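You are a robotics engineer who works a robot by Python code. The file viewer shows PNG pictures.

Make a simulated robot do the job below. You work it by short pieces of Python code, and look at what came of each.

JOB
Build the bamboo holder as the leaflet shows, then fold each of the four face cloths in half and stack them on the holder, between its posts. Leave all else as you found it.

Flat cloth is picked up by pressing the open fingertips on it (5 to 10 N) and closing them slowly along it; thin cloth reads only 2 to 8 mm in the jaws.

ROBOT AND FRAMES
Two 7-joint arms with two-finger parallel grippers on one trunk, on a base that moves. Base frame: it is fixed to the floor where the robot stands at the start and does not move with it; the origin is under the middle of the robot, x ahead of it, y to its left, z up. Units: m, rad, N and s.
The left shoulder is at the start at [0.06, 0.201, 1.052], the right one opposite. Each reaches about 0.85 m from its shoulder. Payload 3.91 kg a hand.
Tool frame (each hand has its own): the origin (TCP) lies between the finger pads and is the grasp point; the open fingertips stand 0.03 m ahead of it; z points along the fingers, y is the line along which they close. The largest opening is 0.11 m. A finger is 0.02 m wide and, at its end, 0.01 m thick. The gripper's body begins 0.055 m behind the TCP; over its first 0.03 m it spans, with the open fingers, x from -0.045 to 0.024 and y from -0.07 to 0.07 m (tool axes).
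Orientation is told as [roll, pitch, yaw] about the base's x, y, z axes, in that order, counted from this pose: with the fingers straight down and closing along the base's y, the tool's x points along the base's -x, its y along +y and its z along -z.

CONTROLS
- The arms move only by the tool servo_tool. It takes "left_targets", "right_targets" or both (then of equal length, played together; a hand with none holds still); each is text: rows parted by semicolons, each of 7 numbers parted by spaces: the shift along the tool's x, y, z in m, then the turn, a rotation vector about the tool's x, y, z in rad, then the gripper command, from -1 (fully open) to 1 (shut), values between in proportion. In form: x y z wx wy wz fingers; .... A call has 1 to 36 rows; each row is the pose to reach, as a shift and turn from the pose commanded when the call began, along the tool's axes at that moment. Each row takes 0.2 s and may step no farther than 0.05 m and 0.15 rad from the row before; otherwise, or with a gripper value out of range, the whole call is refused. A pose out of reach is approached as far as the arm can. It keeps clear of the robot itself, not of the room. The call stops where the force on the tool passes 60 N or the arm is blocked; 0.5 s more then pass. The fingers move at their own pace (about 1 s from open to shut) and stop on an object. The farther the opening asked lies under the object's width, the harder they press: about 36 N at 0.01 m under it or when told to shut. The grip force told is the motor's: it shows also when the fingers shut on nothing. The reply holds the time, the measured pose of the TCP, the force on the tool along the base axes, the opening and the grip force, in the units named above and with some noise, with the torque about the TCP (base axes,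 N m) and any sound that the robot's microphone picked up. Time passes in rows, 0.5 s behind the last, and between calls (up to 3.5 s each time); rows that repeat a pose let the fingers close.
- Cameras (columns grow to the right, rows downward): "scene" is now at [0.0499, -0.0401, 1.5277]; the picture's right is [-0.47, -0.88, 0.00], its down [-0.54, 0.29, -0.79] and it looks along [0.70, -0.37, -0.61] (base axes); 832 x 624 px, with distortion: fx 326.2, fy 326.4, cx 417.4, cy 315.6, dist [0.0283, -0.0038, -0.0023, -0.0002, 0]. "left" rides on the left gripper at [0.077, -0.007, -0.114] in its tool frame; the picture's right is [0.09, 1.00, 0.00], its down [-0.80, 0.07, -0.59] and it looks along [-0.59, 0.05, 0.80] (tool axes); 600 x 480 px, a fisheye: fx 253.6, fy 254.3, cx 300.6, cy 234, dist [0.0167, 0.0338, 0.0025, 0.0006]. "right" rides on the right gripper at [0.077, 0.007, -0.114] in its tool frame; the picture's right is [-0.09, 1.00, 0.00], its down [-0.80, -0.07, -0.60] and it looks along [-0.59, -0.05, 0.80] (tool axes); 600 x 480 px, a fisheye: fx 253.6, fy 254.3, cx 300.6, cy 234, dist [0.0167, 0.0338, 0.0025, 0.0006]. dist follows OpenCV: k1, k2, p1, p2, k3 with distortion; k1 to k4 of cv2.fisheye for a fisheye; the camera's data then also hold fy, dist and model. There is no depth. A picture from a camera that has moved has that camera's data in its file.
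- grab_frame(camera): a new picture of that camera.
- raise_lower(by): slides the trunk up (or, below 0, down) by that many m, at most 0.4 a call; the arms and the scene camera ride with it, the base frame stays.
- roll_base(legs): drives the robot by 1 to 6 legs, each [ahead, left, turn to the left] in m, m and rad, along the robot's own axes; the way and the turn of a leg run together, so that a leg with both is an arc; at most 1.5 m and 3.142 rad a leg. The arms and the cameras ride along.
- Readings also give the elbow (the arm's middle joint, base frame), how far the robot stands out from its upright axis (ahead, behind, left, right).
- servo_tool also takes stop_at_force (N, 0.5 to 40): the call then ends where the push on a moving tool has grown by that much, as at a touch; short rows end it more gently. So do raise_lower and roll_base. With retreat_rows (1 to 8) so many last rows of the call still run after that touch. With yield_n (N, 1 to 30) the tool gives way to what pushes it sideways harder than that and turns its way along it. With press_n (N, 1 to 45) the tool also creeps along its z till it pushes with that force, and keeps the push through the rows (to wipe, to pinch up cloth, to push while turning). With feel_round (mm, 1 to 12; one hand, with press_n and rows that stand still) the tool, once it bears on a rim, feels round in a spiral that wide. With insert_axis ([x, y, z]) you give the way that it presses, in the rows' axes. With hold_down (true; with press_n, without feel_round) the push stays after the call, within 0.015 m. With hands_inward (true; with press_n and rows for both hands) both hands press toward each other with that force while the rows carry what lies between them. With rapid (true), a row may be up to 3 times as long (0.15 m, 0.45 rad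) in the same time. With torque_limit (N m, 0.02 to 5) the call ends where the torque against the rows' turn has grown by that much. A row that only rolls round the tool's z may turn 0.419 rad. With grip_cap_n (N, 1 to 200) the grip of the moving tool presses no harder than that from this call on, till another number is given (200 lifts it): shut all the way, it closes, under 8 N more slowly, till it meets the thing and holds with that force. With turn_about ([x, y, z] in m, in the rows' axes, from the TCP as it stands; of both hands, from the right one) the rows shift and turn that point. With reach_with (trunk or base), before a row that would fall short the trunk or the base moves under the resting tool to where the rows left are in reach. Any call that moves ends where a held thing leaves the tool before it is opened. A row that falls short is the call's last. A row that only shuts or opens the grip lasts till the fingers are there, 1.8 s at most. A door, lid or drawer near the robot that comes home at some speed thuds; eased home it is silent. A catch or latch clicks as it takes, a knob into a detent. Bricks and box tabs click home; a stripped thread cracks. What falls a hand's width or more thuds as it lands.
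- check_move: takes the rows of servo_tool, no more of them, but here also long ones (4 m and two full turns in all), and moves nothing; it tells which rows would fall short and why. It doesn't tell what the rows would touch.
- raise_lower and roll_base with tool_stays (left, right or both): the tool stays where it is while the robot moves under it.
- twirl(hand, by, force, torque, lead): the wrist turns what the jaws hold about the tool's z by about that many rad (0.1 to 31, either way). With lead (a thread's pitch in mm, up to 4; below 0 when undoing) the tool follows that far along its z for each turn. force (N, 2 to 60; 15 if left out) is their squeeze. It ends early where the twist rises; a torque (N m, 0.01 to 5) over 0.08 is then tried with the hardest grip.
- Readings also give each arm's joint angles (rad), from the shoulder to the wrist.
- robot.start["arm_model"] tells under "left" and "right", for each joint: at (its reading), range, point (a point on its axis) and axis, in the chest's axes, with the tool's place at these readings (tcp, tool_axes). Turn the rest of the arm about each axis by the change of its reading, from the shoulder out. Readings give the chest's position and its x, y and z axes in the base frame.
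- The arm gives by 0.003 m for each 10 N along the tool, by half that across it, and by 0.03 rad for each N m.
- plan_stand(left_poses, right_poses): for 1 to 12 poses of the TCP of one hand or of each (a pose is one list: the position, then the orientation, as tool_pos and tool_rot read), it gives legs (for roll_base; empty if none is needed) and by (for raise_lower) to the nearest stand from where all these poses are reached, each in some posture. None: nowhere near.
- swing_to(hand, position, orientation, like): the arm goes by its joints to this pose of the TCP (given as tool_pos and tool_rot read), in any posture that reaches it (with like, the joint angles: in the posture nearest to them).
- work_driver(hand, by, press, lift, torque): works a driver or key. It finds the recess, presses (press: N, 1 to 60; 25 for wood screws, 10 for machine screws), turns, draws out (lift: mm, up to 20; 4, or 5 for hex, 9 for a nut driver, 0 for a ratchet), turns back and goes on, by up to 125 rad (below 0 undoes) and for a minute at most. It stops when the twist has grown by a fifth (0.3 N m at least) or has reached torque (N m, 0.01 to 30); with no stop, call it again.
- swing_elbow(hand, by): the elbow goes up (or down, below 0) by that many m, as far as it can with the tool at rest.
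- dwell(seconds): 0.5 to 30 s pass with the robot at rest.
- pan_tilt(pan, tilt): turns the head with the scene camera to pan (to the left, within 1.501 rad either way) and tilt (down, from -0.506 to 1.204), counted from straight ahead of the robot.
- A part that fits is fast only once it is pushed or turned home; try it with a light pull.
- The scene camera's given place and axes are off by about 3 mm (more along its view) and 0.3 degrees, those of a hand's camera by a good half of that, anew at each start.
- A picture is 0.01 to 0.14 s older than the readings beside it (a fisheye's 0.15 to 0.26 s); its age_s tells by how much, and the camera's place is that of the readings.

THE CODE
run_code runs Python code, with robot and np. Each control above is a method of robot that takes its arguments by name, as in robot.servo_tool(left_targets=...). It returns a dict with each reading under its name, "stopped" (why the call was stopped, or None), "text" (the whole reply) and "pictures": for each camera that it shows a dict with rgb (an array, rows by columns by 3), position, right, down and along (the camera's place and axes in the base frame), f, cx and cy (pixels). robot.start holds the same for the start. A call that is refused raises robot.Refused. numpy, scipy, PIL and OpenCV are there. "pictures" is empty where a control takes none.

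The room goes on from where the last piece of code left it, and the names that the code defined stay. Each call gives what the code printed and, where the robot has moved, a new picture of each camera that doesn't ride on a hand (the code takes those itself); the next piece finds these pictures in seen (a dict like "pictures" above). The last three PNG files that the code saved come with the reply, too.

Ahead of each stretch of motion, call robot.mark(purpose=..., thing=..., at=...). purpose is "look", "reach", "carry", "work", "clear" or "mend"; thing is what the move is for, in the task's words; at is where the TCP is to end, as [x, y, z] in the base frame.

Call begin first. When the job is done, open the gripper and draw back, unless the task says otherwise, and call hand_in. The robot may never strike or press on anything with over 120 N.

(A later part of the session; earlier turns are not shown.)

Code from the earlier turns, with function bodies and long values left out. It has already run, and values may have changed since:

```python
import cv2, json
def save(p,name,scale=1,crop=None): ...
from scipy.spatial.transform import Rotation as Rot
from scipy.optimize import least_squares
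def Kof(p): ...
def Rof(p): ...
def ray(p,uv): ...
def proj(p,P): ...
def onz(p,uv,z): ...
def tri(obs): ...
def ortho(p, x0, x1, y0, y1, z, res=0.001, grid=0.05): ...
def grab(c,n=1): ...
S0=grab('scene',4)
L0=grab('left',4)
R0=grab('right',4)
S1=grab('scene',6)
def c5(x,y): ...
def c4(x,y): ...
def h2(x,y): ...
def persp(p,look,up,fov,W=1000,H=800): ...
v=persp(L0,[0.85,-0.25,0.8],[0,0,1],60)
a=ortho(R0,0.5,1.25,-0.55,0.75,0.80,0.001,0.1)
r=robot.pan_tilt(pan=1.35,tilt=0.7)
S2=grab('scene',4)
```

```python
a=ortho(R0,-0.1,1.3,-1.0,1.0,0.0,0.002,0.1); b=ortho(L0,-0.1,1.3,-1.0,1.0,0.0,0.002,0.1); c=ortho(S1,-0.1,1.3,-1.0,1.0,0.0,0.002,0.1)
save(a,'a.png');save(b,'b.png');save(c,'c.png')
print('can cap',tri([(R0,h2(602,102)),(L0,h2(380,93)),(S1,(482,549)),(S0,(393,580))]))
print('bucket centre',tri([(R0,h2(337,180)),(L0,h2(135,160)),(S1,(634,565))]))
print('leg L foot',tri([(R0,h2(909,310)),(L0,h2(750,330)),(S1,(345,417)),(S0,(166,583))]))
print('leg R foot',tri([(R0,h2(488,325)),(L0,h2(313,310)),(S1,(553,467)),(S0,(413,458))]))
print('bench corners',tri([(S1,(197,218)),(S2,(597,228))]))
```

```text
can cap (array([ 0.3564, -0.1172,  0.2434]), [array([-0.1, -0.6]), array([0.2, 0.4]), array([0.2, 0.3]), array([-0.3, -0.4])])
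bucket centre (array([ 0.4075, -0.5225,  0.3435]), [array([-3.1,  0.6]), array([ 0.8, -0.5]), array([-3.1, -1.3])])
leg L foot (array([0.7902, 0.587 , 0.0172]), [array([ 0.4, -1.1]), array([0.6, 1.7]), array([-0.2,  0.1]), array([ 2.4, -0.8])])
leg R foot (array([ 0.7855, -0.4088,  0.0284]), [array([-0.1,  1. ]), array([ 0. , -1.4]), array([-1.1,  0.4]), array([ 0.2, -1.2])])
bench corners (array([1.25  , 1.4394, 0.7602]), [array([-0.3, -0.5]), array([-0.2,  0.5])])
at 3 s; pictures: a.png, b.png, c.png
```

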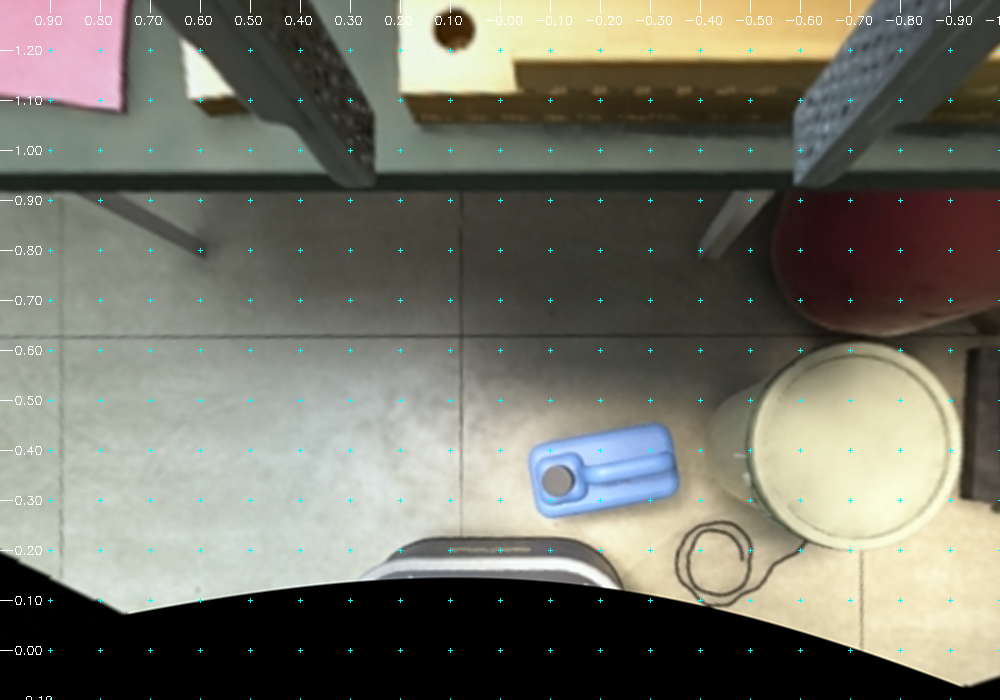

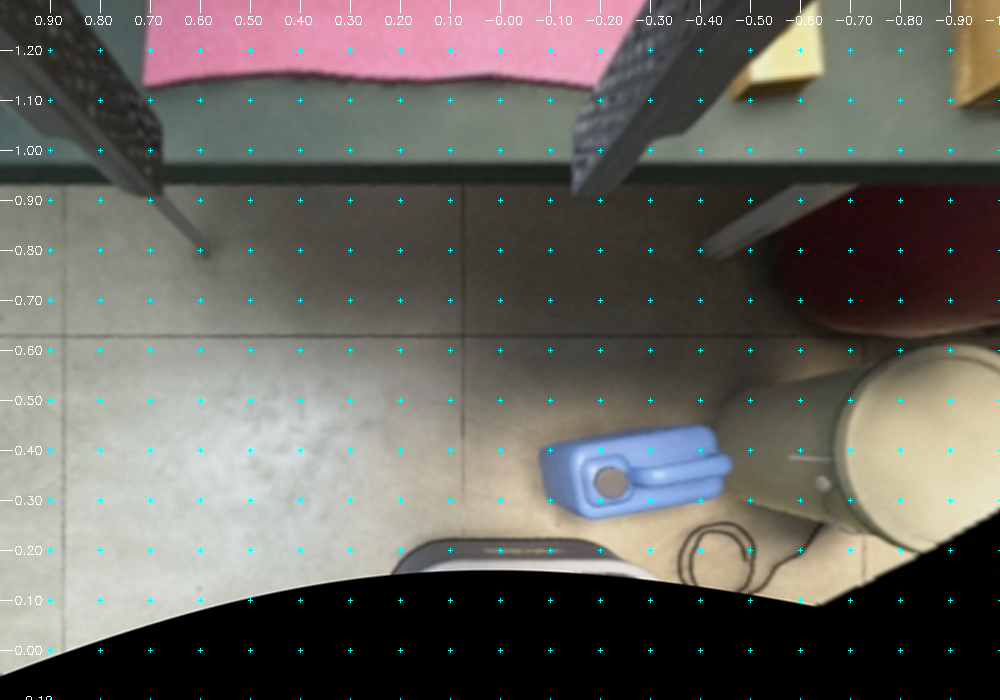

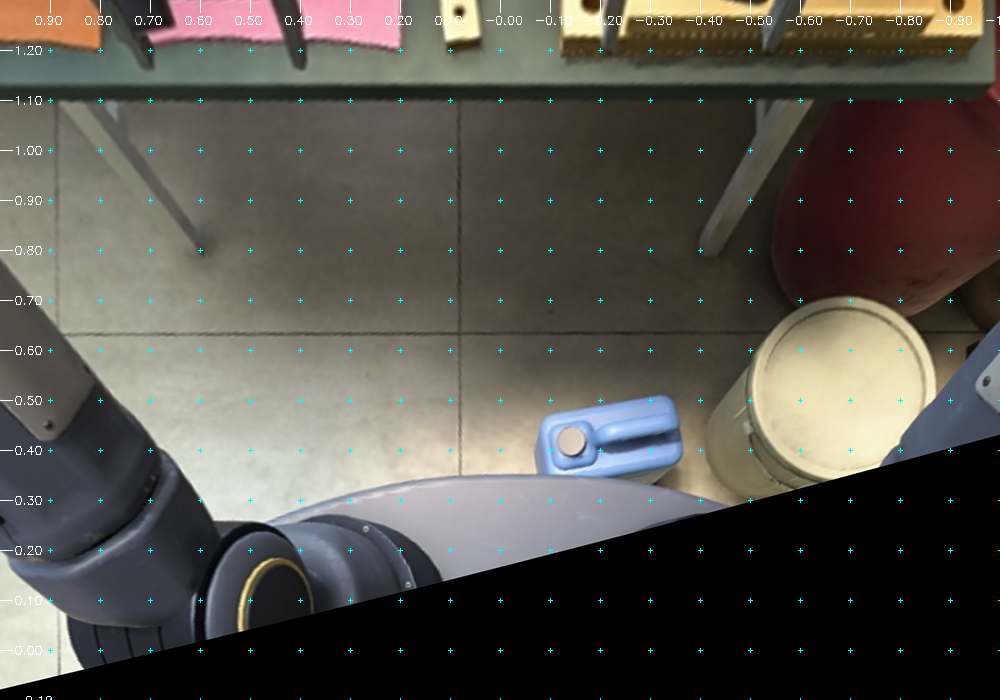

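```python
R00=np.diag([-1.,1,-1])
def RM(rpy): return Rot.from_euler('xyz',rpy).as_matrix()@R00
def RPY(R): return Rot.from_matrix(R@R00).as_euler('xyz')
def ori(yaw=0,tilt=0,roll=0): return RM([np.radians(roll),-np.radians(tilt),np.radians(yaw)])
ST=dict(r)
GRIP={'left':-1.0,'right':-1.0}
def upd(r,show=True):
    ST.update({k:v for k,v in r.items() if k!='pictures'})
    if show:
        print('t',r['t'],'stopped:',r['stopped'],'base',r['robot x, y, heading'],'chest z',r['chest position'][2])
        for h in ('left','right'):
            print(' ',h,np.array(r[h+'_tool_pos']),'rot',np.degrees(r[h+'_tool_rot']).round(1),'F',r[h+'_force'],'M',r[h+'_moment'],'gap',r[h+'_finger_gap'],'gf',r[h+'_grip_force'],'elb',r[h+'_elbow'])
        known=('t:','left_','right_','trunk travel','robot x','stands out','chest ','head pan')
        for l in r['text'].split('\n'):
            if not l.startswith(known): print('  >>',l)
    return r
def pose(h): return np.array(ST[h+'_tool_pos'],float),RM(ST[h+'_tool_rot'])
def g_of(w): return float(np.clip(1-2*w/0.11,-1,1))
def fmt(h,seq):
    p0,Q0=pose(h); rows=[]
    for p,Q,g in seq:
        d=Q0.T@(np.array(p)-p0); w=Rot.from_matrix(Q0.T@Q).as_rotvec()
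        rows.append(' '.join('%.5f'%v for v in [*d,*w,g]))
    return '; '.join(rows)
def path(h,wps,step=0.04,astep=0.12,n=None,blend=0.03,start=None,ease=True):
    """wps: list of (pos,R,grip) ; returns a smooth row sequence"""
    p,Q=pose(h) if start is None else start[:2]; g=GRIP[h] if start is None else start[2]
    P=[np.array(p,float)];Qs=[Q];G=[g]
    for w in wps:
        P.append(np.array(w[0],float) if w[0] is not None else P[-1]); Qs.append(w[1] if len(w)>1 and w[1] is not None else Qs[-1]); G.append(w[2] if len(w)>2 and w[2] is not None else G[-1])
    c=[max(np.linalg.norm(P[i+1]-P[i])/step,Rot.from_matrix(Qs[i].T@Qs[i+1]).magnitude()/astep,1e-3) for i in range(len(P)-1)]
    C=np.r_[0,np.cumsum(c)]
    def at(s):
        i=int(np.clip(np.searchsorted(C,s,side='right')-1,0,len(c)-1)); u=np.clip((s-C[i])/c[i],0,1)
        return P[i]+(P[i+1]-P[i])*u, Qs[i]@Rot.from_rotvec(Rot.from_matrix(Qs[i].T@Qs[i+1]).as_rotvec()*u).as_matrix(), G[i]+(G[i+1]-G[i])*u
    N=n or int(np.ceil(C[-1]+(1 if ease else 0)-1e-6))
    N=max(N,1)
    v=np.ones(N)
    if ease and N>=3: v[0]=0.55; v[-1]=0.45
    S=np.cumsum(v)/v.sum()*C[-1]
    out=[]
    for s in S:
        p,Q,g=at(s); b=min(blend/step,s,C[-1]-s)
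        if b>1e-6: p=np.mean([at(s+e)[0] for e in np.linspace(-b,b,7)],0)
        out.append((p,Q,g))
    return out
def play(left=None,right=None,show=True,**kw):
    a={}
    if left and right:
        n=max(len(left),len(right)); left=left+[left[-1]]*(n-len(left)); right=right+[right[-1]]*(n-len(right))
    if left: a['left_targets']=fmt('left',left)
    if right: a['right_targets']=fmt('right',right)
    r=robot.servo_tool(**a,**kw)
    if left: GRIP['left']=left[-1][2]
    if right: GRIP['right']=right[-1][2]
    return upd(r,show)
def check(left=None,right=None):
    a={}
    if left and right:
        n=max(len(left),len(right)); left=left+[left[-1]]*(n-len(left)); right=right+[right[-1]]*(n-len(right))
    if left: a['left_targets']=fmt('left',left)
    if right: a['right_targets']=fmt('right',right)
    r=robot.check_move(**a); print(r['text']); return r
def drive_legs(pts):
    x,y,th=ST['robot x, y, heading']; legs=[]
    for X,Y,T in pts:
        d=np.array([X-x,Y-y]); dt=T-th
        # arc: displacement = R(th+dt/2) * leg * sinc
        k=np.sinc(dt/2/np.pi); a=th+dt/2
        l=np.array([[np.cos(a),np.sin(a)],[-np.sin(a),np.cos(a)]])@d/k
        legs.append([float(l[0]),float(l[1]),float(dt)]); x,y,th=X,Y,T
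    return legs
AM=robot.start['arm_model']
def fk(h,q):
    m=AM[h]; Rc=np.eye(3); tc=np.zeros(3); pts=[]
    for i in range(7):
        a=np.array(m['axis'][i]); a=a/np.linalg.norm(a); pt=np.array(m['point'][i])
        pts.append(Rc@pt+tc)
        Ri=Rot.from_rotvec(a*(q[i]-m['at'][i])).as_matrix()
        tc=Rc@(pt-Ri@pt)+tc; Rc=Rc@Ri
    return Rc@np.array(m['tcp'])+tc, Rc@np.array(m['tool_axes']).T, np.array(pts)
def ik(h,p,Q,base,cz,q0=None,w=0.003):
    Rb=Rot.from_euler('z',base[2]).as_matrix(); c=np.array([base[0]+0.005,base[1],cz])
    pl=Rb.T@(np.array(p)-c); Ql=Rb.T@Q
    q0=np.array(AM[h]['at'] if q0 is None else q0); rg=np.array(AM[h]['range'])
    def f(q):
        a,b,_=fk(h,q); return np.r_[a-pl,0.3*Rot.from_matrix(Ql.T@b).as_rotvec(),w*(q-q0)]
    s=least_squares(f,np.clip(q0,rg[:,0]+.06,rg[:,1]-.06),bounds=(rg[:,0]+.05,rg[:,1]-.05))
    pts=fk(h,s.x)[2]@Rb.T+c
    return s.x,np.linalg.norm(s.fun[:6]),pts[3],pts[5]
print(ik('right',[0.97,0.17,1.05],ori(-50,40),[0.32,0.30,0],1.05))
print(robot.plan_stand(right_poses=[[1.1,-0.15,0.86,0,0,0]]))
print(robot.plan_stand(right_poses=[[1.02,0.07,0.83,0,0,0]]))
print(robot.plan_stand(right_poses=[[0.77,-0.40,0.88,0,0,0],[0.62,-0.07,0.88,0,0,0]]))
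```

```text
(array([-0.5246,  0.8979, -0.2374,  1.1017, -0.8794,  1.1734,  1.5411]), np.float64(5.565286790722385e-05), array([0.6109, 0.1505, 1.2941]), array([0.8852, 0.2709, 1.207 ]))
{'stopped': None, 'text': 'legs: [[0.525, 0.225, 0.0], [0.0, 0.0, 0.524]]\nby: -0.2', 'legs': [[0.525, 0.225, 0.0], [0.0, 0.0, 0.524]], 'by': -0.2, 'pictures': {}}
{'stopped': None, 'text': 'legs: [[0.525, 0.225, 0.0]]\nby: -0.2', 'legs': [[0.525, 0.225, 0.0]], 'by': -0.2, 'pictures': {}}
{'stopped': None, 'text': 'legs: [[0.525, 0.225, 0.0], [0.0, 0.0, -0.262]]\nby: -0.2', 'legs': [[0.525, 0.225, 0.0], [0.0, 0.0, -0.262]], 'by': -0.2, 'pictures': {}}
at 3 s; pictures: scene
```

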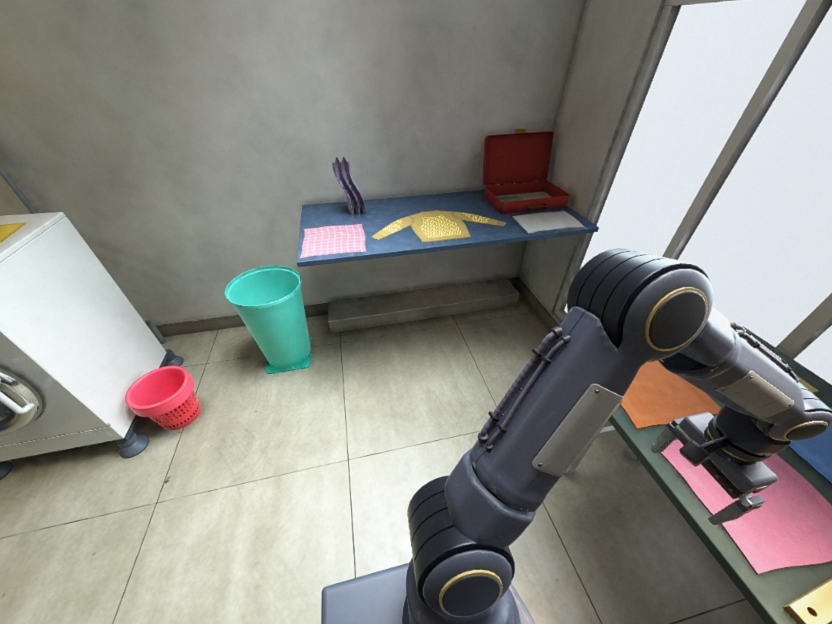

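```python
robot.mark(purpose='look',thing='posts of the bamboo holder (behind the leaflet)',at=[0.80,0.17,0.97])
upd(robot.pan_tilt(pan=-0.3,tilt=0.85),False)
r=upd(robot.roll_base(legs=drive_legs([(0.02,0.29,0.0),(0.30,0.30,0.0)])))
S3=grab('scene',4);L3=grab('left',3);R3=grab('right',3)
save(L3,'l.png',1.6);save(R3,'r.png',1.6);save(S3,'a.png',3,(330,150,730,480))
```

```text
t 9.3 stopped: None base [0.3023, 0.2997, -0.007] chest z 1.0517
  left [0.809  0.5298 0.9414] rot [-0.2  0.1 -0.4] F [-0.1, -0.3, -0.1] M [0.04, 0.0, -0.01] gap 0.11 gf 0.0 elb [0.552, 0.586, 1.32]
  right [0.8014 0.1694 0.9694] rot [ 0.   0.1 -0.2] F [-0.3, -0.1, 0.1] M [0.02, -0.04, 0.0] gap 0.11 gf 0.1 elb [0.56, 0.028, 1.318]
at 9 s; pictures: scene, l.png, r.png, a.png
```

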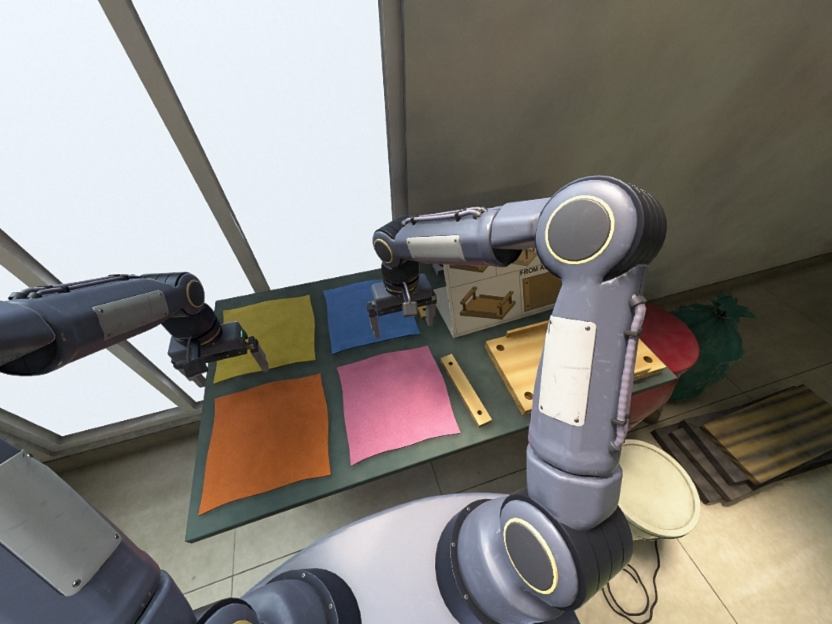

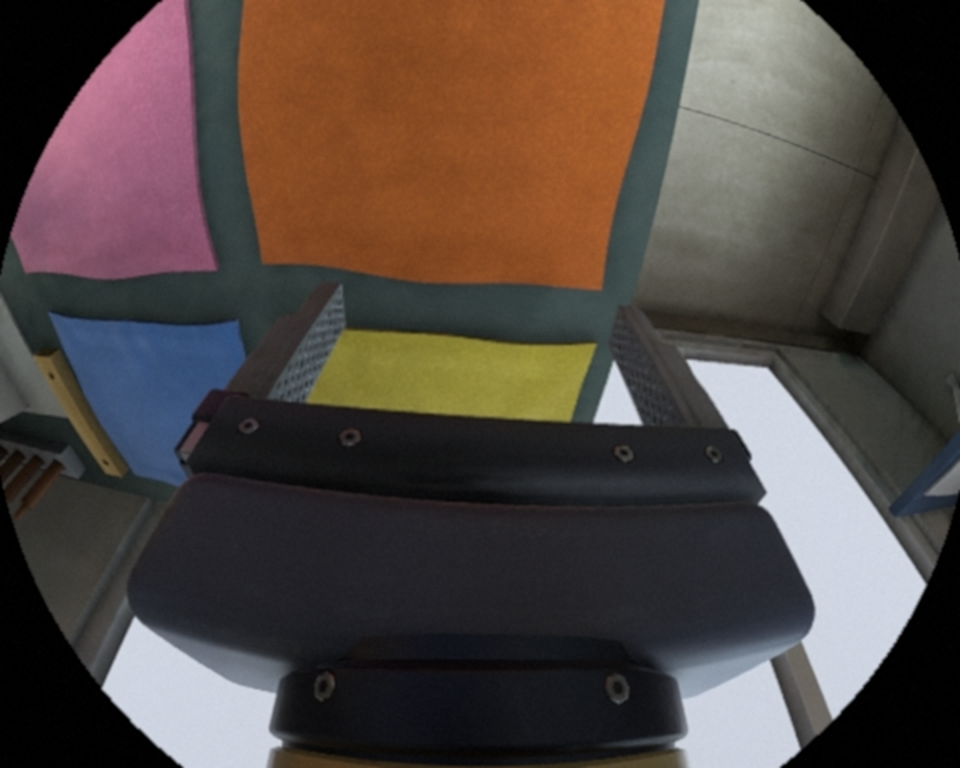

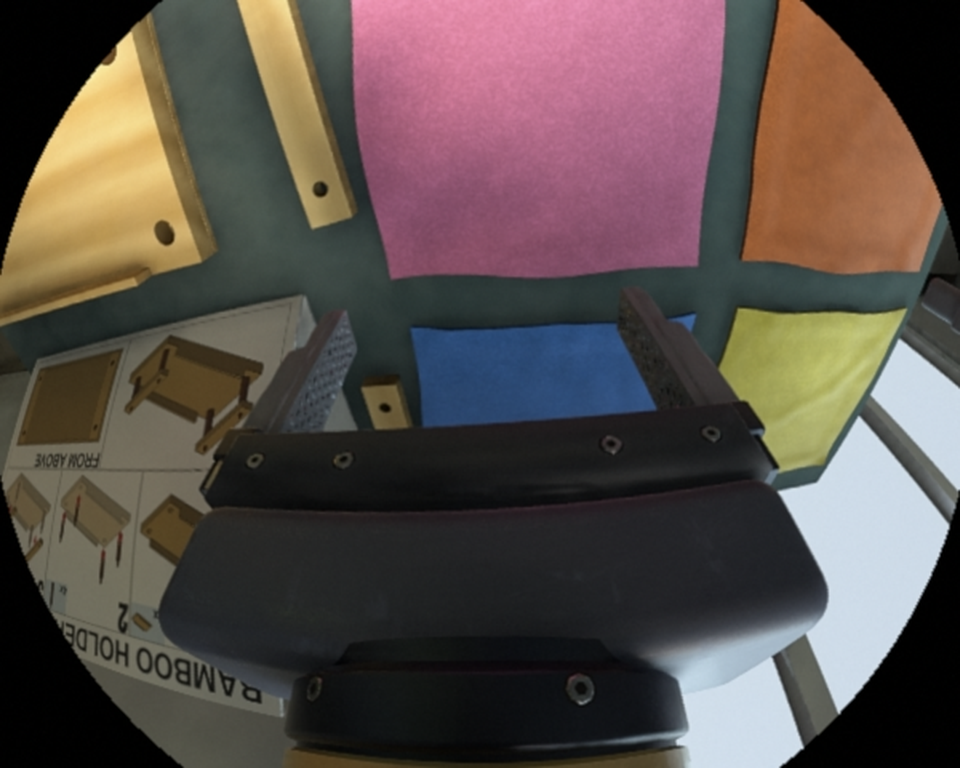

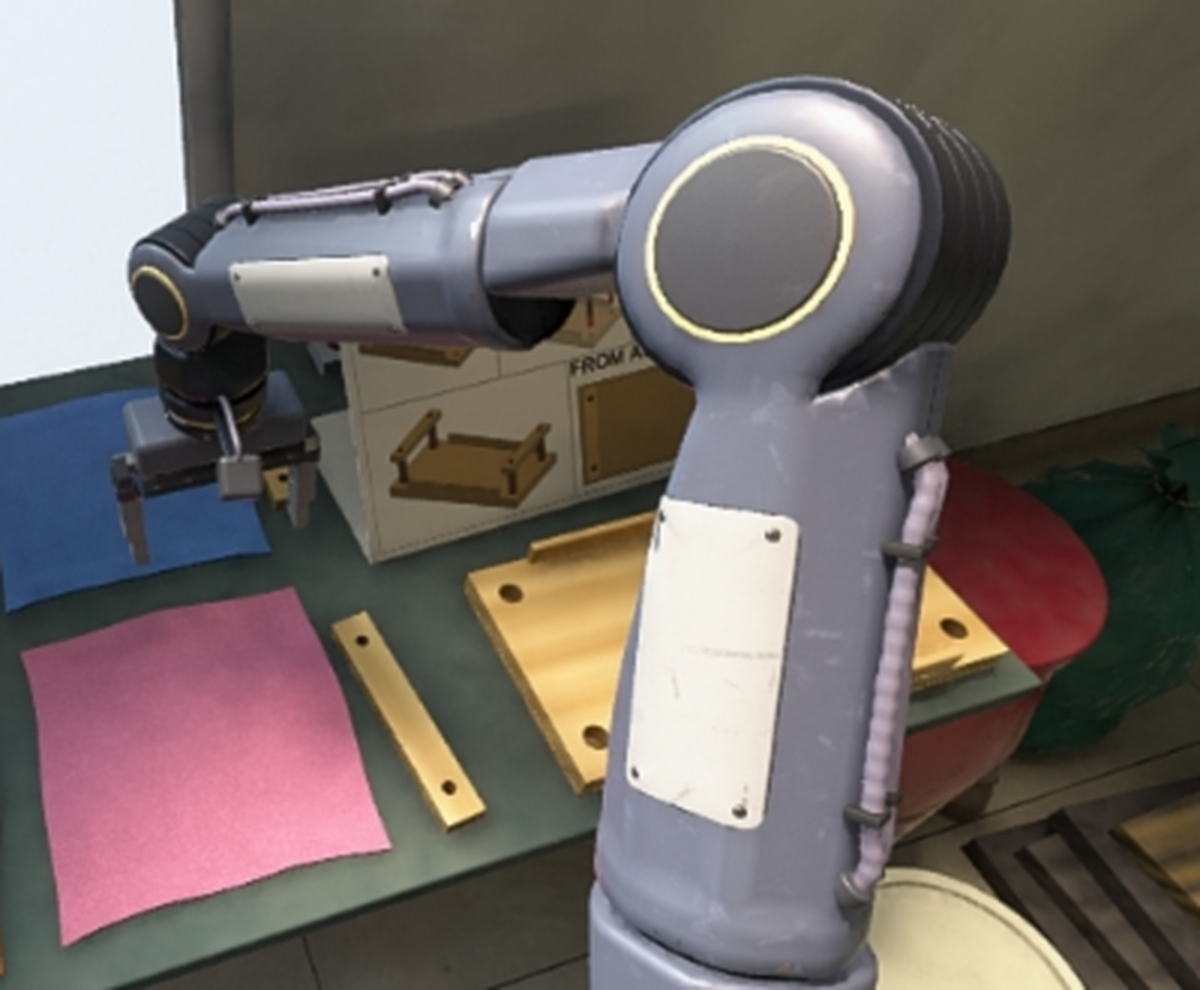

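```python
L3=grab('left',12);R3=grab('right',10)
def bright(v,k=1.8):
    v=dict(v); v['rgb']=np.clip(255*(v['rgb']/255.*k)**0.85,0,255).astype(np.uint8); return v
VL3=persp(L3,[1.1,-0.07,0.86],[0,0,1],35); save(bright(VL3,2.2),'a.png')
VR3=persp(R3,[0.9,-0.13,0.94],[0,0,1],75,1300,1000); save(bright(VR3),'b.png')
print(onz(L3,[(83/1.6,472/1.6)],0.80))
```

```text
[[ 1.152 -0.041  0.8  ]]
at 9 s; pictures: a.png, b.png
```

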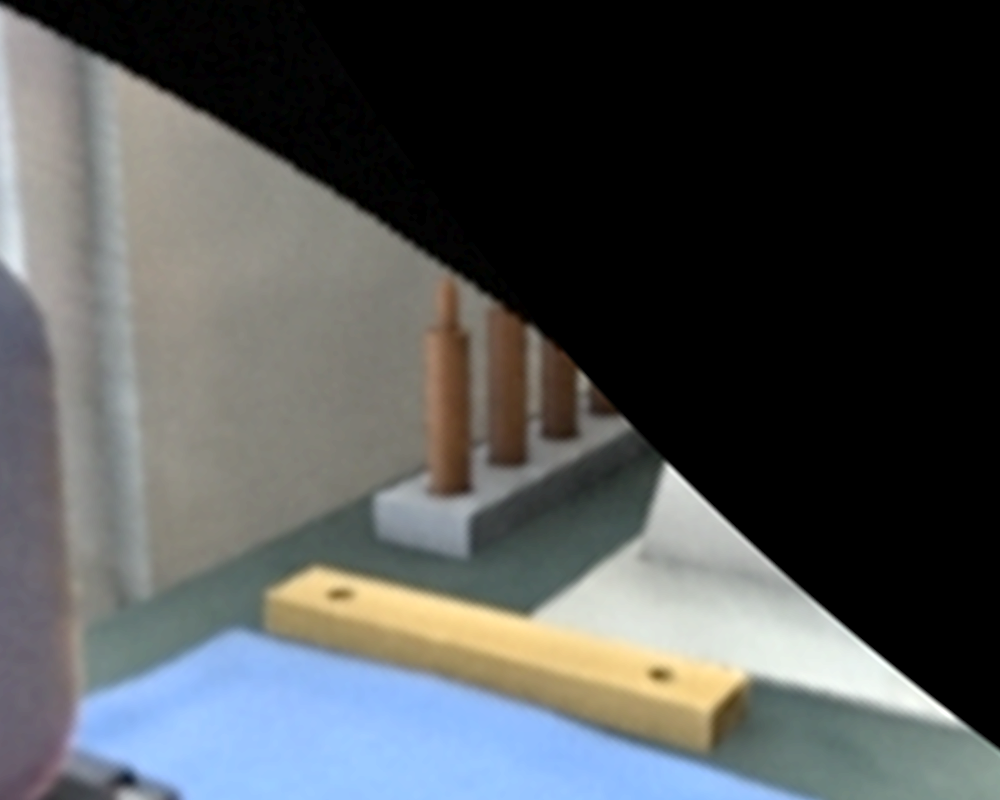

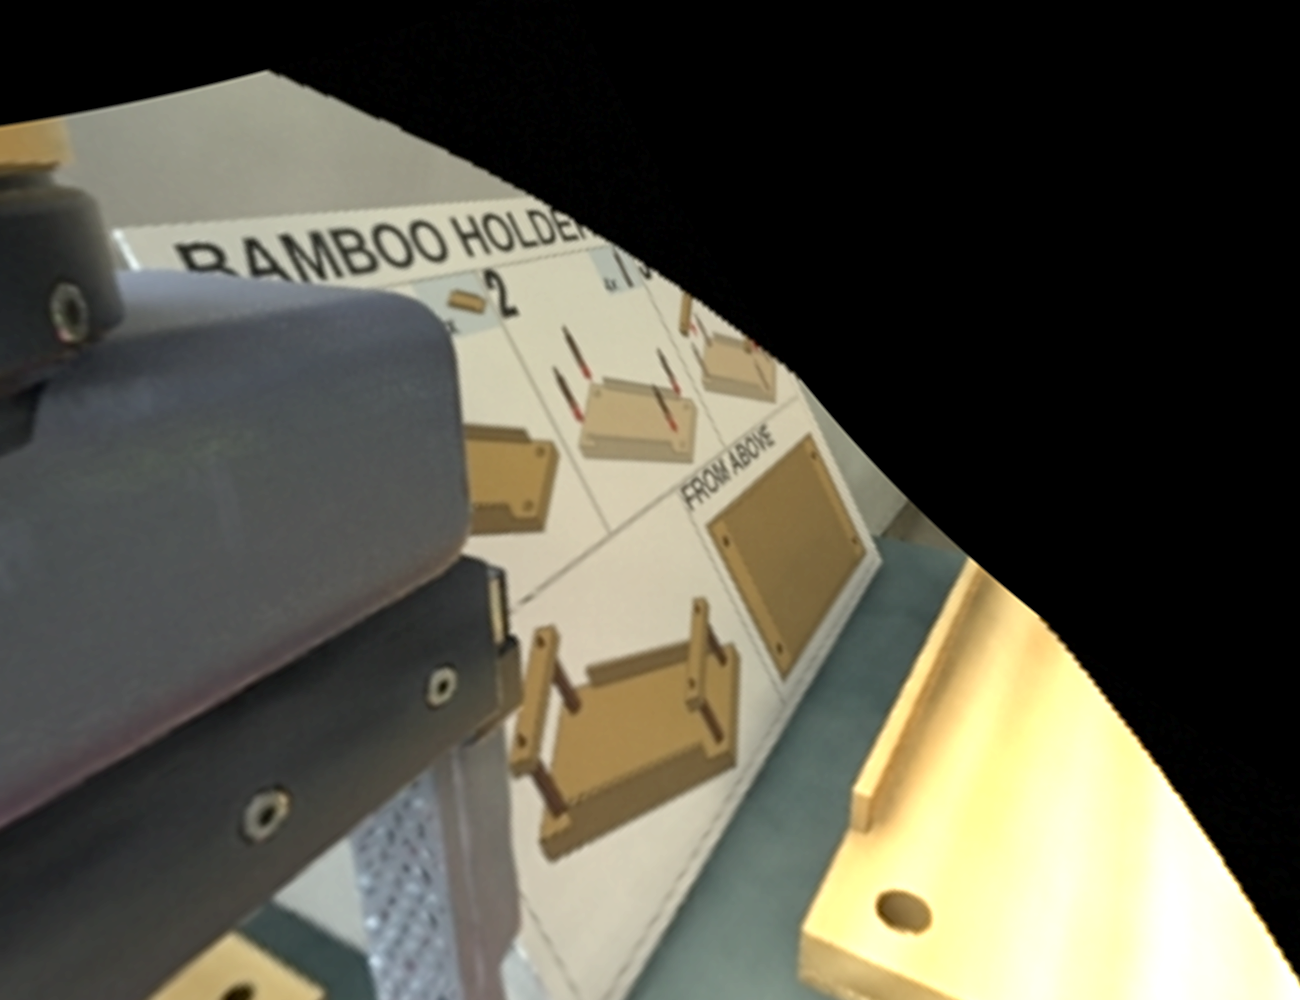

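```python
print('rack bottom corners',onz(VL3,[(470,557),(376,538)],0.80))
for zz in (0.82,0.825):
    print(zz,'rack top corners',onz(VL3,[(470,514),(374,497)],zz))
    print('post feet',onz(VL3,[(449,488),(508,459),(560,433),(603,410)],zz))
def height(p,uv,xy):
    d=ray(p,uv)[0]; t=(np.array(xy)-p['position'][:2])@d[:2]/(d[:2]@d[:2]); return p['position']+t*d
P1=onz(VL3,[(449,488)],0.822)[0]
print('shoulder',height(VL3,(447,330),P1[:2]),'tip',height(VL3,(447,280),P1[:2]))
print('diam',np.linalg.norm(P1-L3['position'])*42/VL3['f'],'pin',np.linalg.norm(P1-L3['position'])*20/VL3['f'])
print('stand foot',onz(VL3,[(530,613),(642,540),(960,725)],0.802))
print('rail holes',onz(VL3,[(340,595),(660,675)],0.82))
print('rail bottom',onz(VL3,[(712,752),(266,632)],0.80))
print('table edge far',onz(VL3,[(85,635),(370,505)],0.80))
def c3(x,y): return (330+(x+.5)/3-.5,150+(y+.5)/3-.5)
print('stand back-left',onz(S3,[c3(313,418),c3(372,562)],0.802))
print('hole FL',tri([(S3,c3(511,593)),(S1,c5(239,667)),(S0,c4(362,607)),(VR3,(904,911))]))
print('hole NR',tri([(S3,c3(954,628)),(S1,c5(927,993)),(S0,c4(861,575)),(R0,h2(267,498))]))
print('leaflet TL',tri([(S1,c5(165,85)),(S0,c4(67,198)),(VR3,(118,230))]))
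save(bright(persp(L3,[1.0,0.0,0.9],[0,0,1],70),2.0),'a.png')
save(bright(persp(L3,[1.3,0.5,0.6],[0,0,1],100),1.3),'b.png')
```

```text
rack bottom corners [[ 1.0886 -0.0263  0.8   ]
 [ 1.138  -0.0238  0.8   ]]
0.82 rack top corners [[ 1.0887 -0.0267  0.82  ]
 [ 1.138  -0.023   0.82  ]]
post feet [[ 1.1161 -0.0514  0.82  ]
 [ 1.1158 -0.1029  0.82  ]
 [ 1.1159 -0.1543  0.82  ]
 [ 1.1173 -0.2038  0.82  ]]
0.825 rack top corners [[ 1.0812 -0.015   0.825 ]
 [ 1.1294 -0.0114  0.825 ]]
post feet [[ 1.1079 -0.0391  0.825 ]
 [ 1.1076 -0.0896  0.825 ]
 [ 1.1077 -0.1399  0.825 ]
 [ 1.1092 -0.1883  0.825 ]]
shoulder [ 1.113  -0.0463  0.896 ] tip [ 1.1129 -0.0464  0.9186]
diam 0.019213305277712197 pin 0.00914919298938676
stand foot [[ 1.032   0.0172  0.802 ]
 [ 1.0311 -0.0805  0.802 ]
 [ 0.8575  0.0225  0.802 ]]
rail holes [[1.0815 0.0766 0.82  ]
 [0.9461 0.0755 0.82  ]]
rail bottom [[0.9234 0.0813 0.8   ]
 [1.1131 0.0838 0.8   ]]
table edge far [[ 1.1715  0.1232  0.8   ]
 [ 1.1671 -0.0589  0.8   ]]
stand back-left [[1.0351 0.0078 0.802 ]
 [0.8417 0.0186 0.802 ]]
hole FL (array([ 0.7576, -0.0703,  0.829 ]), [array([-1., -0.]), array([-0.2,  0.6]), array([ 0.3, -0.4]), array([ 2.4, -4. ])])
hole NR (array([ 0.6173, -0.3998,  0.8286]), [array([-0.9,  0.2]), array([-0.6,  0.7]), array([ 0.1, -0. ]), array([-1.4,  1.5])])
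leaflet TL (array([0.9923, 0.0286, 1.0658]), [array([0.1, 0.6]), array([0.4, 0.2]), array([-8.2, -7.1])])
at 9 s; pictures: a.png, b.png
```

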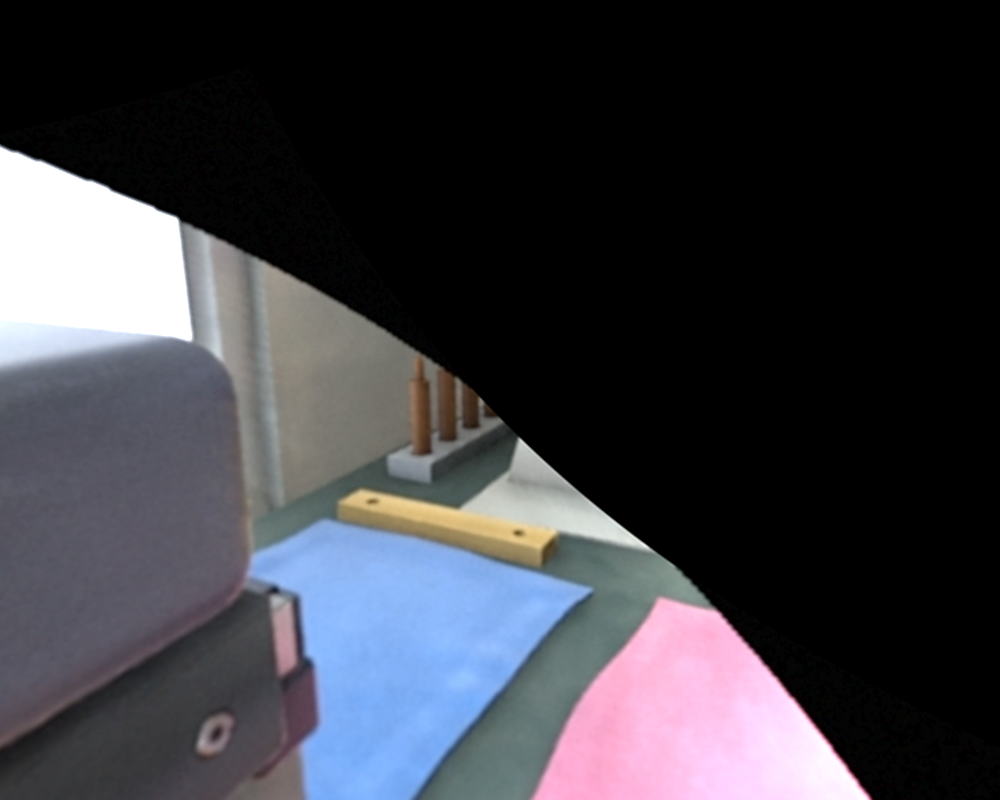

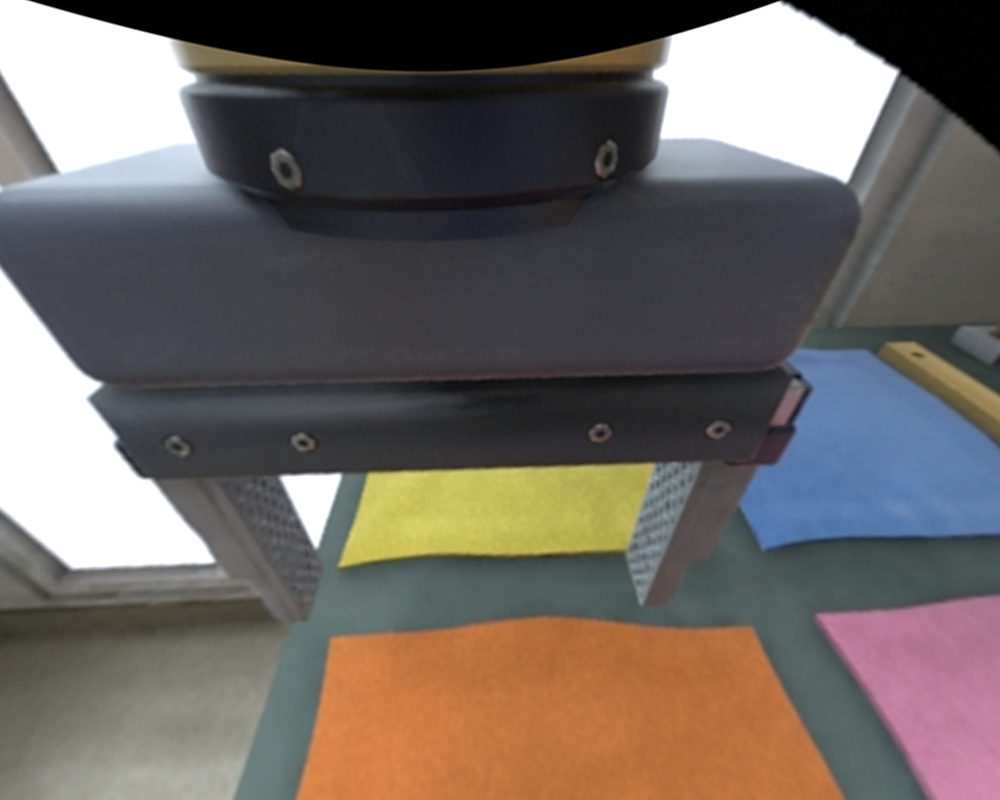

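```python
robot.mark(purpose='look',thing='room between the trunk and the table, to reach the posts',at=[0.81,0.52,0.97])
seq=path('left',[([0.81,0.52,0.97],ori(-100,0))],astep=0.14)
check(left=seq)
r=play(left=seq)
L4=grab('left',6)
save(L4,'l.png',2)
save(bright(persp(L4,[0.35,0.25,0.65],[0,0,1],80),1.4),'a.png')
```

```text
every row is in reach
t 13.1 stopped: None base [0.3021, 0.2998, -0.007] chest z 1.0517
  left [0.8094 0.5199 0.9702] rot [   0.1    0.  -100. ] F [-0.1, -0.1, 0.0] M [0.02, -0.01, -0.01] gap 0.11 gf 0.1 elb [0.544, 0.624, 1.31]
  right [0.801  0.1695 0.9696] rot [ 0.   0.1 -0.2] F [-0.2, -0.3, 0.1] M [0.04, -0.02, 0.0] gap 0.11 gf 0.1 elb [0.56, 0.028, 1.318]
  >> left joints allow a turn about the tool's z of: [1.92, -5.585]
at 13 s; pictures: scene, l.png, a.png
```

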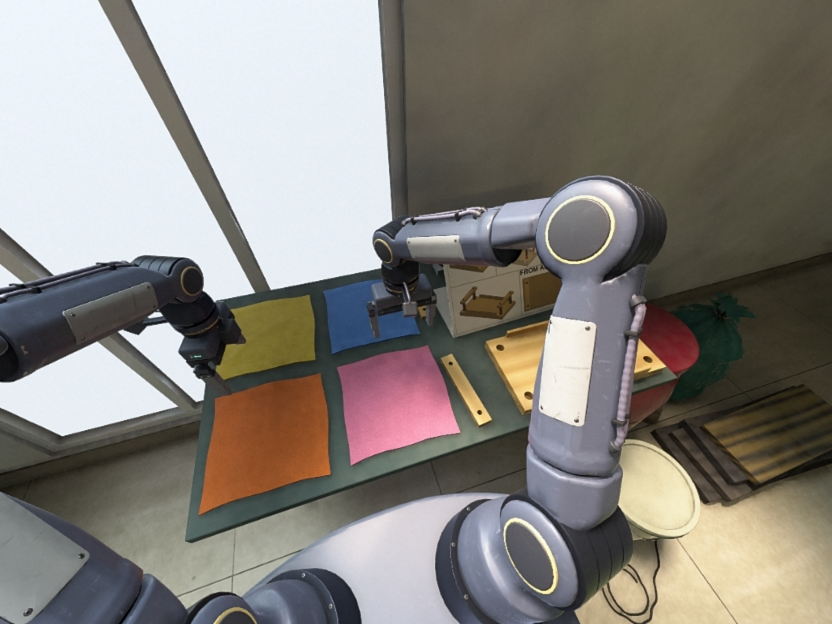

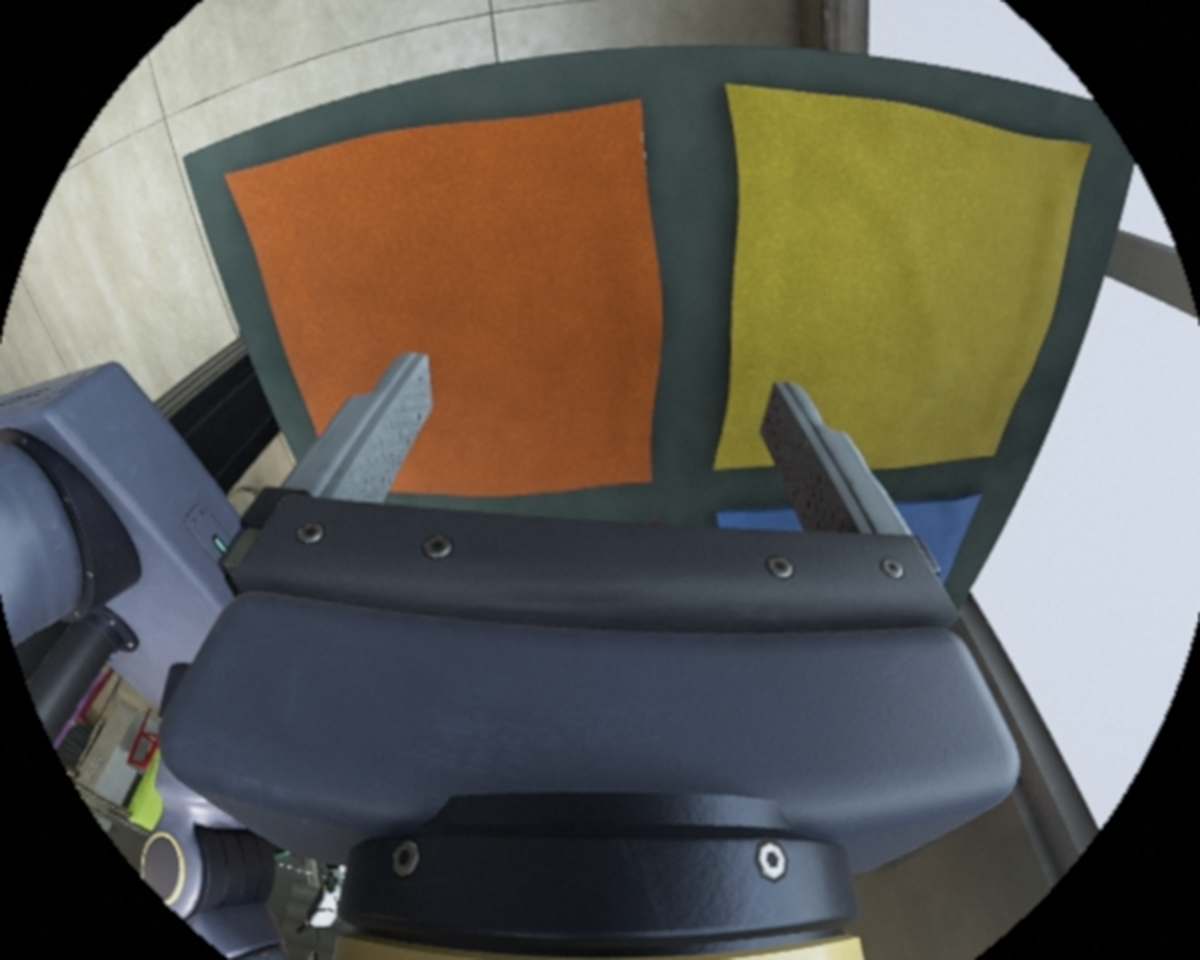

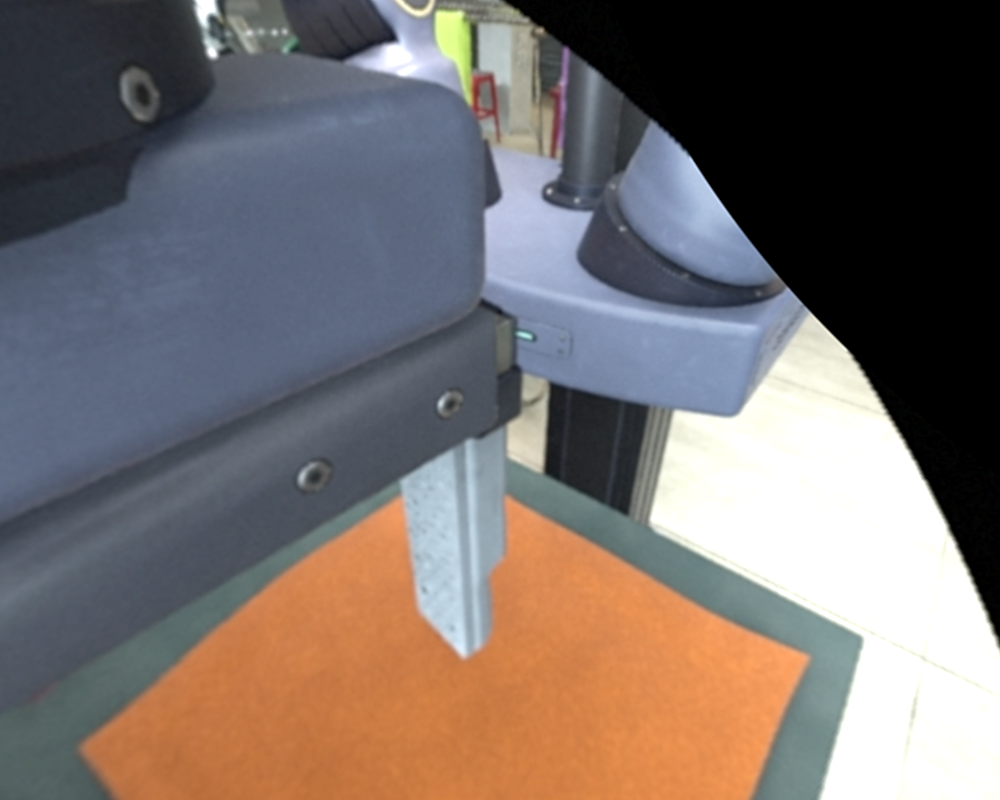

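```python
V=persp(L4,[0.35,0.25,0.65],[0,0,1],80)
def onx(p,uv,x):
    d=ray(p,uv); t=(x-p['position'][0])/d[:,0]; return p['position']+d*t[:,None]
def ony(p,uv,y):
    d=ray(p,uv); t=(y-p['position'][1])/d[:,1]; return p['position']+d*t[:,None]
for x in (0.1,0.15,0.2,0.25,0.3): print(x,onx(V,[(546,430),(641,450),(668,440)],x).round(3).tolist())
print('led',ony(V,[(505,333)],0.3))
for x in (0.40,0.43,0.46): print('corner',onx(V,[(757,325),(736,414)],x).round(3).tolist())
print('neck',ony(V,[(577,192)],0.3))
for z in (0.86,0.88,0.9): print(z,'plate edge from scene',onz(S3,[(470,493),(400,502),(340,527),(280,567),(245,595)],z).round(3).tolist(), onz(V,[(757,325),(600,310),(490,280)],z).round(3).tolist())
print('base front from R0',onz(R0,[h2(660,41),h2(760,30),h2(560,36),h2(530,10),h2(800,3)],0.05))
for z in (0.0,0.2,0.3,0.88,1.2): print(z,onz(S2,[(322,589),(407,564)],z).round(3).tolist())
print(ST['stands out'])
```

```text
0.1 [[0.1, 0.167, 0.396], [0.1, 0.348, 0.443], [0.1, 0.387, 0.485]]
0.15 [[0.15, 0.197, 0.444], [0.15, 0.365, 0.488], [0.15, 0.402, 0.526]]
0.2 [[0.2, 0.227, 0.492], [0.2, 0.383, 0.533], [0.2, 0.417, 0.568]]
0.25 [[0.25, 0.257, 0.54], [0.25, 0.4, 0.578], [0.25, 0.431, 0.61]]
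0.3 [[0.3, 0.288, 0.588], [0.3, 0.418, 0.622], [0.3, 0.446, 0.652]]
led [[0.4087 0.3    0.7891]]
corner [[0.4, 0.521, 0.869], [0.4, 0.525, 0.789]]
corner [[0.43, 0.526, 0.885], [0.43, 0.53, 0.81]]
corner [[0.46, 0.532, 0.9], [0.46, 0.535, 0.831]]
neck [[0.2884 0.3    0.8949]]
0.86 plate edge from scene [[0.465, 0.142, 0.86], [0.489, 0.265, 0.86], [0.484, 0.371, 0.86], [0.46, 0.468, 0.86], [0.442, 0.518, 0.86]] [[0.383, 0.517, 0.86], [0.433, 0.41, 0.86], [0.442, 0.308, 0.86]]
0.88 plate edge from scene [[0.462, 0.146, 0.88], [0.485, 0.265, 0.88], [0.48, 0.368, 0.88], [0.457, 0.462, 0.88], [0.439, 0.511, 0.88]] [[0.421, 0.525, 0.88], [0.467, 0.427, 0.88], [0.475, 0.334, 0.88]]
0.9 plate edge from scene [[0.459, 0.15, 0.9], [0.481, 0.266, 0.9], [0.476, 0.365, 0.9], [0.453, 0.456, 0.9], [0.436, 0.504, 0.9]] [[0.46, 0.532, 0.9], [0.501, 0.444, 0.9], [0.508, 0.36, 0.9]]
base front from R0 [[ 0.2351 -0.0014  0.05  ]
 [ 0.2138  0.1855  0.05  ]
 [ 0.2114 -0.1805  0.05  ]
 [ 0.1553 -0.2291  0.05  ]
 [ 0.1577  0.2642  0.05  ]]
0.0 [[-0.286, 0.427, 0.0], [0.026, 0.429, 0.0]]
0.2 [[-0.25, 0.382, 0.2], [0.022, 0.384, 0.2]]
0.3 [[-0.232, 0.359, 0.3], [0.02, 0.361, 0.3]]
0.88 [[-0.126, 0.228, 0.88], [0.006, 0.23, 0.88]]
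1.2 [[-0.067, 0.156, 1.2], [-0.001, 0.157, 1.2]]
[0.58, 0.29, 0.4, 0.34]
at 13 s; pictures: none, as the robot has not moved
```

```python
def vline(obs):
    A=[];b=[]
    for p,uv in obs:
        d=ray(p,uv)[0][:2]; n=np.array([-d[1],d[0]])/np.linalg.norm(d); A.append(n); b.append(n@p['position'][:2])
    return np.linalg.lstsq(np.array(A),np.array(b),rcond=None)[0]
print('window edge',vline([(S1,(488,210)),(S3,(392,215)),(VL3,(12,150)),(S0,(228,270))]))
print('frame right edge',vline([(S1,c5(165,90)),(S3,c3(233,150)),(VL3,(115,100))]))
def segdist(a,b,c,d):
    s=np.linspace(0,1,60)[:,None]; A=a+(b-a)*s; B=c+(d-c)*s
    return np.linalg.norm(A[:,None]-B[None],axis=2).min()
LT=(np.array([0.995,0.03,1.07]),np.array([0.997,-0.39,1.07]))
for base in ([0.53,0.28,0],[0.56,0.27,0]):
    for nm,p in [('p1',[1.12,-0.05,0.885]),('p4',[1.12,-0.2,0.885]),('p4up',[1.12,-0.2,1.17]),('FR',[0.757,-0.4,0.9]),('NR',[0.617,-0.4,0.9]),('FL',[0.757,-0.07,0.9]),('NL',[0.617,-0.07,0.9])]:
        q,e,el,wr=ik('right',p,ori(-90),base,1.146,q0=[-0.13,0.63,0.17,1.58,-0.49,1.1,2.0])
        print(base,nm,q.round(2),'err %.4f'%e,el.round(3),'clear %.3f'%segdist(el,wr,*LT))
```

```text
window edge [1.258  0.0671]
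frame right edge [1.2296 0.0316]
[0.53, 0.28, 0] p1 [ 0.31  1.04  0.1   1.15 -0.54  0.93  1.63] err 0.0000 [ 0.87  -0.065  1.276] clear 0.090
[0.53, 0.28, 0] p4 [ 0.54  1.12  0.15  0.8  -0.5   1.1   1.28] err 0.0001 [ 0.853 -0.12   1.231] clear 0.076
[0.53, 0.28, 0] p4up [ 0.37  0.88  0.16  0.38 -0.47  1.76  1.18] err 0.0003 [ 0.836 -0.083  1.316] clear 0.273
[0.53, 0.28, 0] FR [ 1.36  0.69  0.21  1.35 -0.36  0.81  0.56] err 0.0001 [ 0.637 -0.208  1.32 ] clear 0.243
[0.53, 0.28, 0] NR [ 1.71  0.62  0.28  1.48 -0.28  0.73  0.25] err 0.0002 [ 0.566 -0.199  1.338] clear 0.382
[0.53, 0.28, 0] FL [ 0.36  0.44 -0.43  2.44 -0.91  0.1   1.73] err 0.0002 [ 0.728 -0.075  1.416] clear 0.241
[0.53, 0.28, 0] NL [ 0.85  0.39 -0.62  2.6  -0.99 -0.19  1.18] err 0.0157 [ 0.677 -0.12   1.407] clear 0.375
[0.56, 0.27, 0] p1 [ 0.31  0.97  0.09  1.32 -0.56  0.84  1.68] err 0.0000 [ 0.888 -0.076  1.297] clear 0.098
[0.56, 0.27, 0] p4 [ 0.56  1.02  0.13  1.02 -0.51  0.99  1.33] err 0.0001 [ 0.866 -0.137  1.26 ] clear 0.086
[0.56, 0.27, 0] p4up [ 0.39  0.71  0.14  0.71 -0.43  1.62  1.24] err 0.0001 [ 0.825 -0.098  1.359] clear 0.298
[0.56, 0.27, 0] FR [ 1.43  0.64  0.22  1.44 -0.34  0.76  0.51] err 0.0001 [ 0.652 -0.213  1.331] clear 0.243
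[0.56, 0.27, 0] NR [ 1.79  0.6   0.3   1.53 -0.27  0.7   0.18] err 0.0002 [ 0.581 -0.203  1.344] clear 0.382
[0.56, 0.27, 0] FL [ 0.25  0.47 -0.64  2.53 -0.81 -0.04  1.58] err 0.0002 [ 0.771 -0.07   1.417] clear 0.241
[0.56, 0.27, 0] NL [ 1.08  0.4  -0.59  2.6  -1.13 -0.25  1.13] err 0.0253 [ 0.684 -0.146  1.4  ] clear 0.377
at 13 s; pictures: none, as the robot has not moved
```

```python
robot.mark(purpose='reach',thing='first post',at=[1.09,0.06,1.15])
r=upd(robot.raise_lower(by=0.094)); print(r['trunk travel left (down, up)'])
seq=path('right',[([0.83,0.09,1.15],ori(-90),g_of(0.055))],astep=0.14)
check(right=seq)
r=play(right=seq)
R4=grab('right',6)
save(R4,'r.png',2)
```

```text
t 14.8 stopped: None base [0.3021, 0.2998, -0.007] chest z 1.146
  left [0.8087 0.5198 1.0638] rot [   0.    0. -100.] F [0.0, -0.1, 0.1] M [0.01, 0.0, 0.0] gap 0.11 gf 0.0 elb [0.544, 0.625, 1.404]
  right [0.8014 0.169  1.0624] rot [ 0.   0.2 -0.2] F [0.0, -0.2, -0.1] M [0.03, 0.0, 0.0] gap 0.11 gf 0.0 elb [0.56, 0.028, 1.412]
[-0.59, 0.0]
every row is in reach
t 18.7 stopped: None base [0.3021, 0.2998, -0.007] chest z 1.1461
  left [0.8086 0.5196 1.0647] rot [   0.1    0.  -100. ] F [0.0, 0.0, -0.2] M [0.0, 0.01, -0.01] gap 0.11 gf 0.0 elb [0.544, 0.625, 1.404]
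  right [0.8287 0.0901 1.1515] rot [ -0.1   0.  -89.9] F [-0.3, -0.1, 0.1] M [0.02, -0.04, 0.0] gap 0.0538 gf 0.1 elb [0.528, 0.038, 1.435]
  >> right joints allow a turn about the tool's z of: [2.094, -5.061]
at 19 s; pictures: scene, r.png
```

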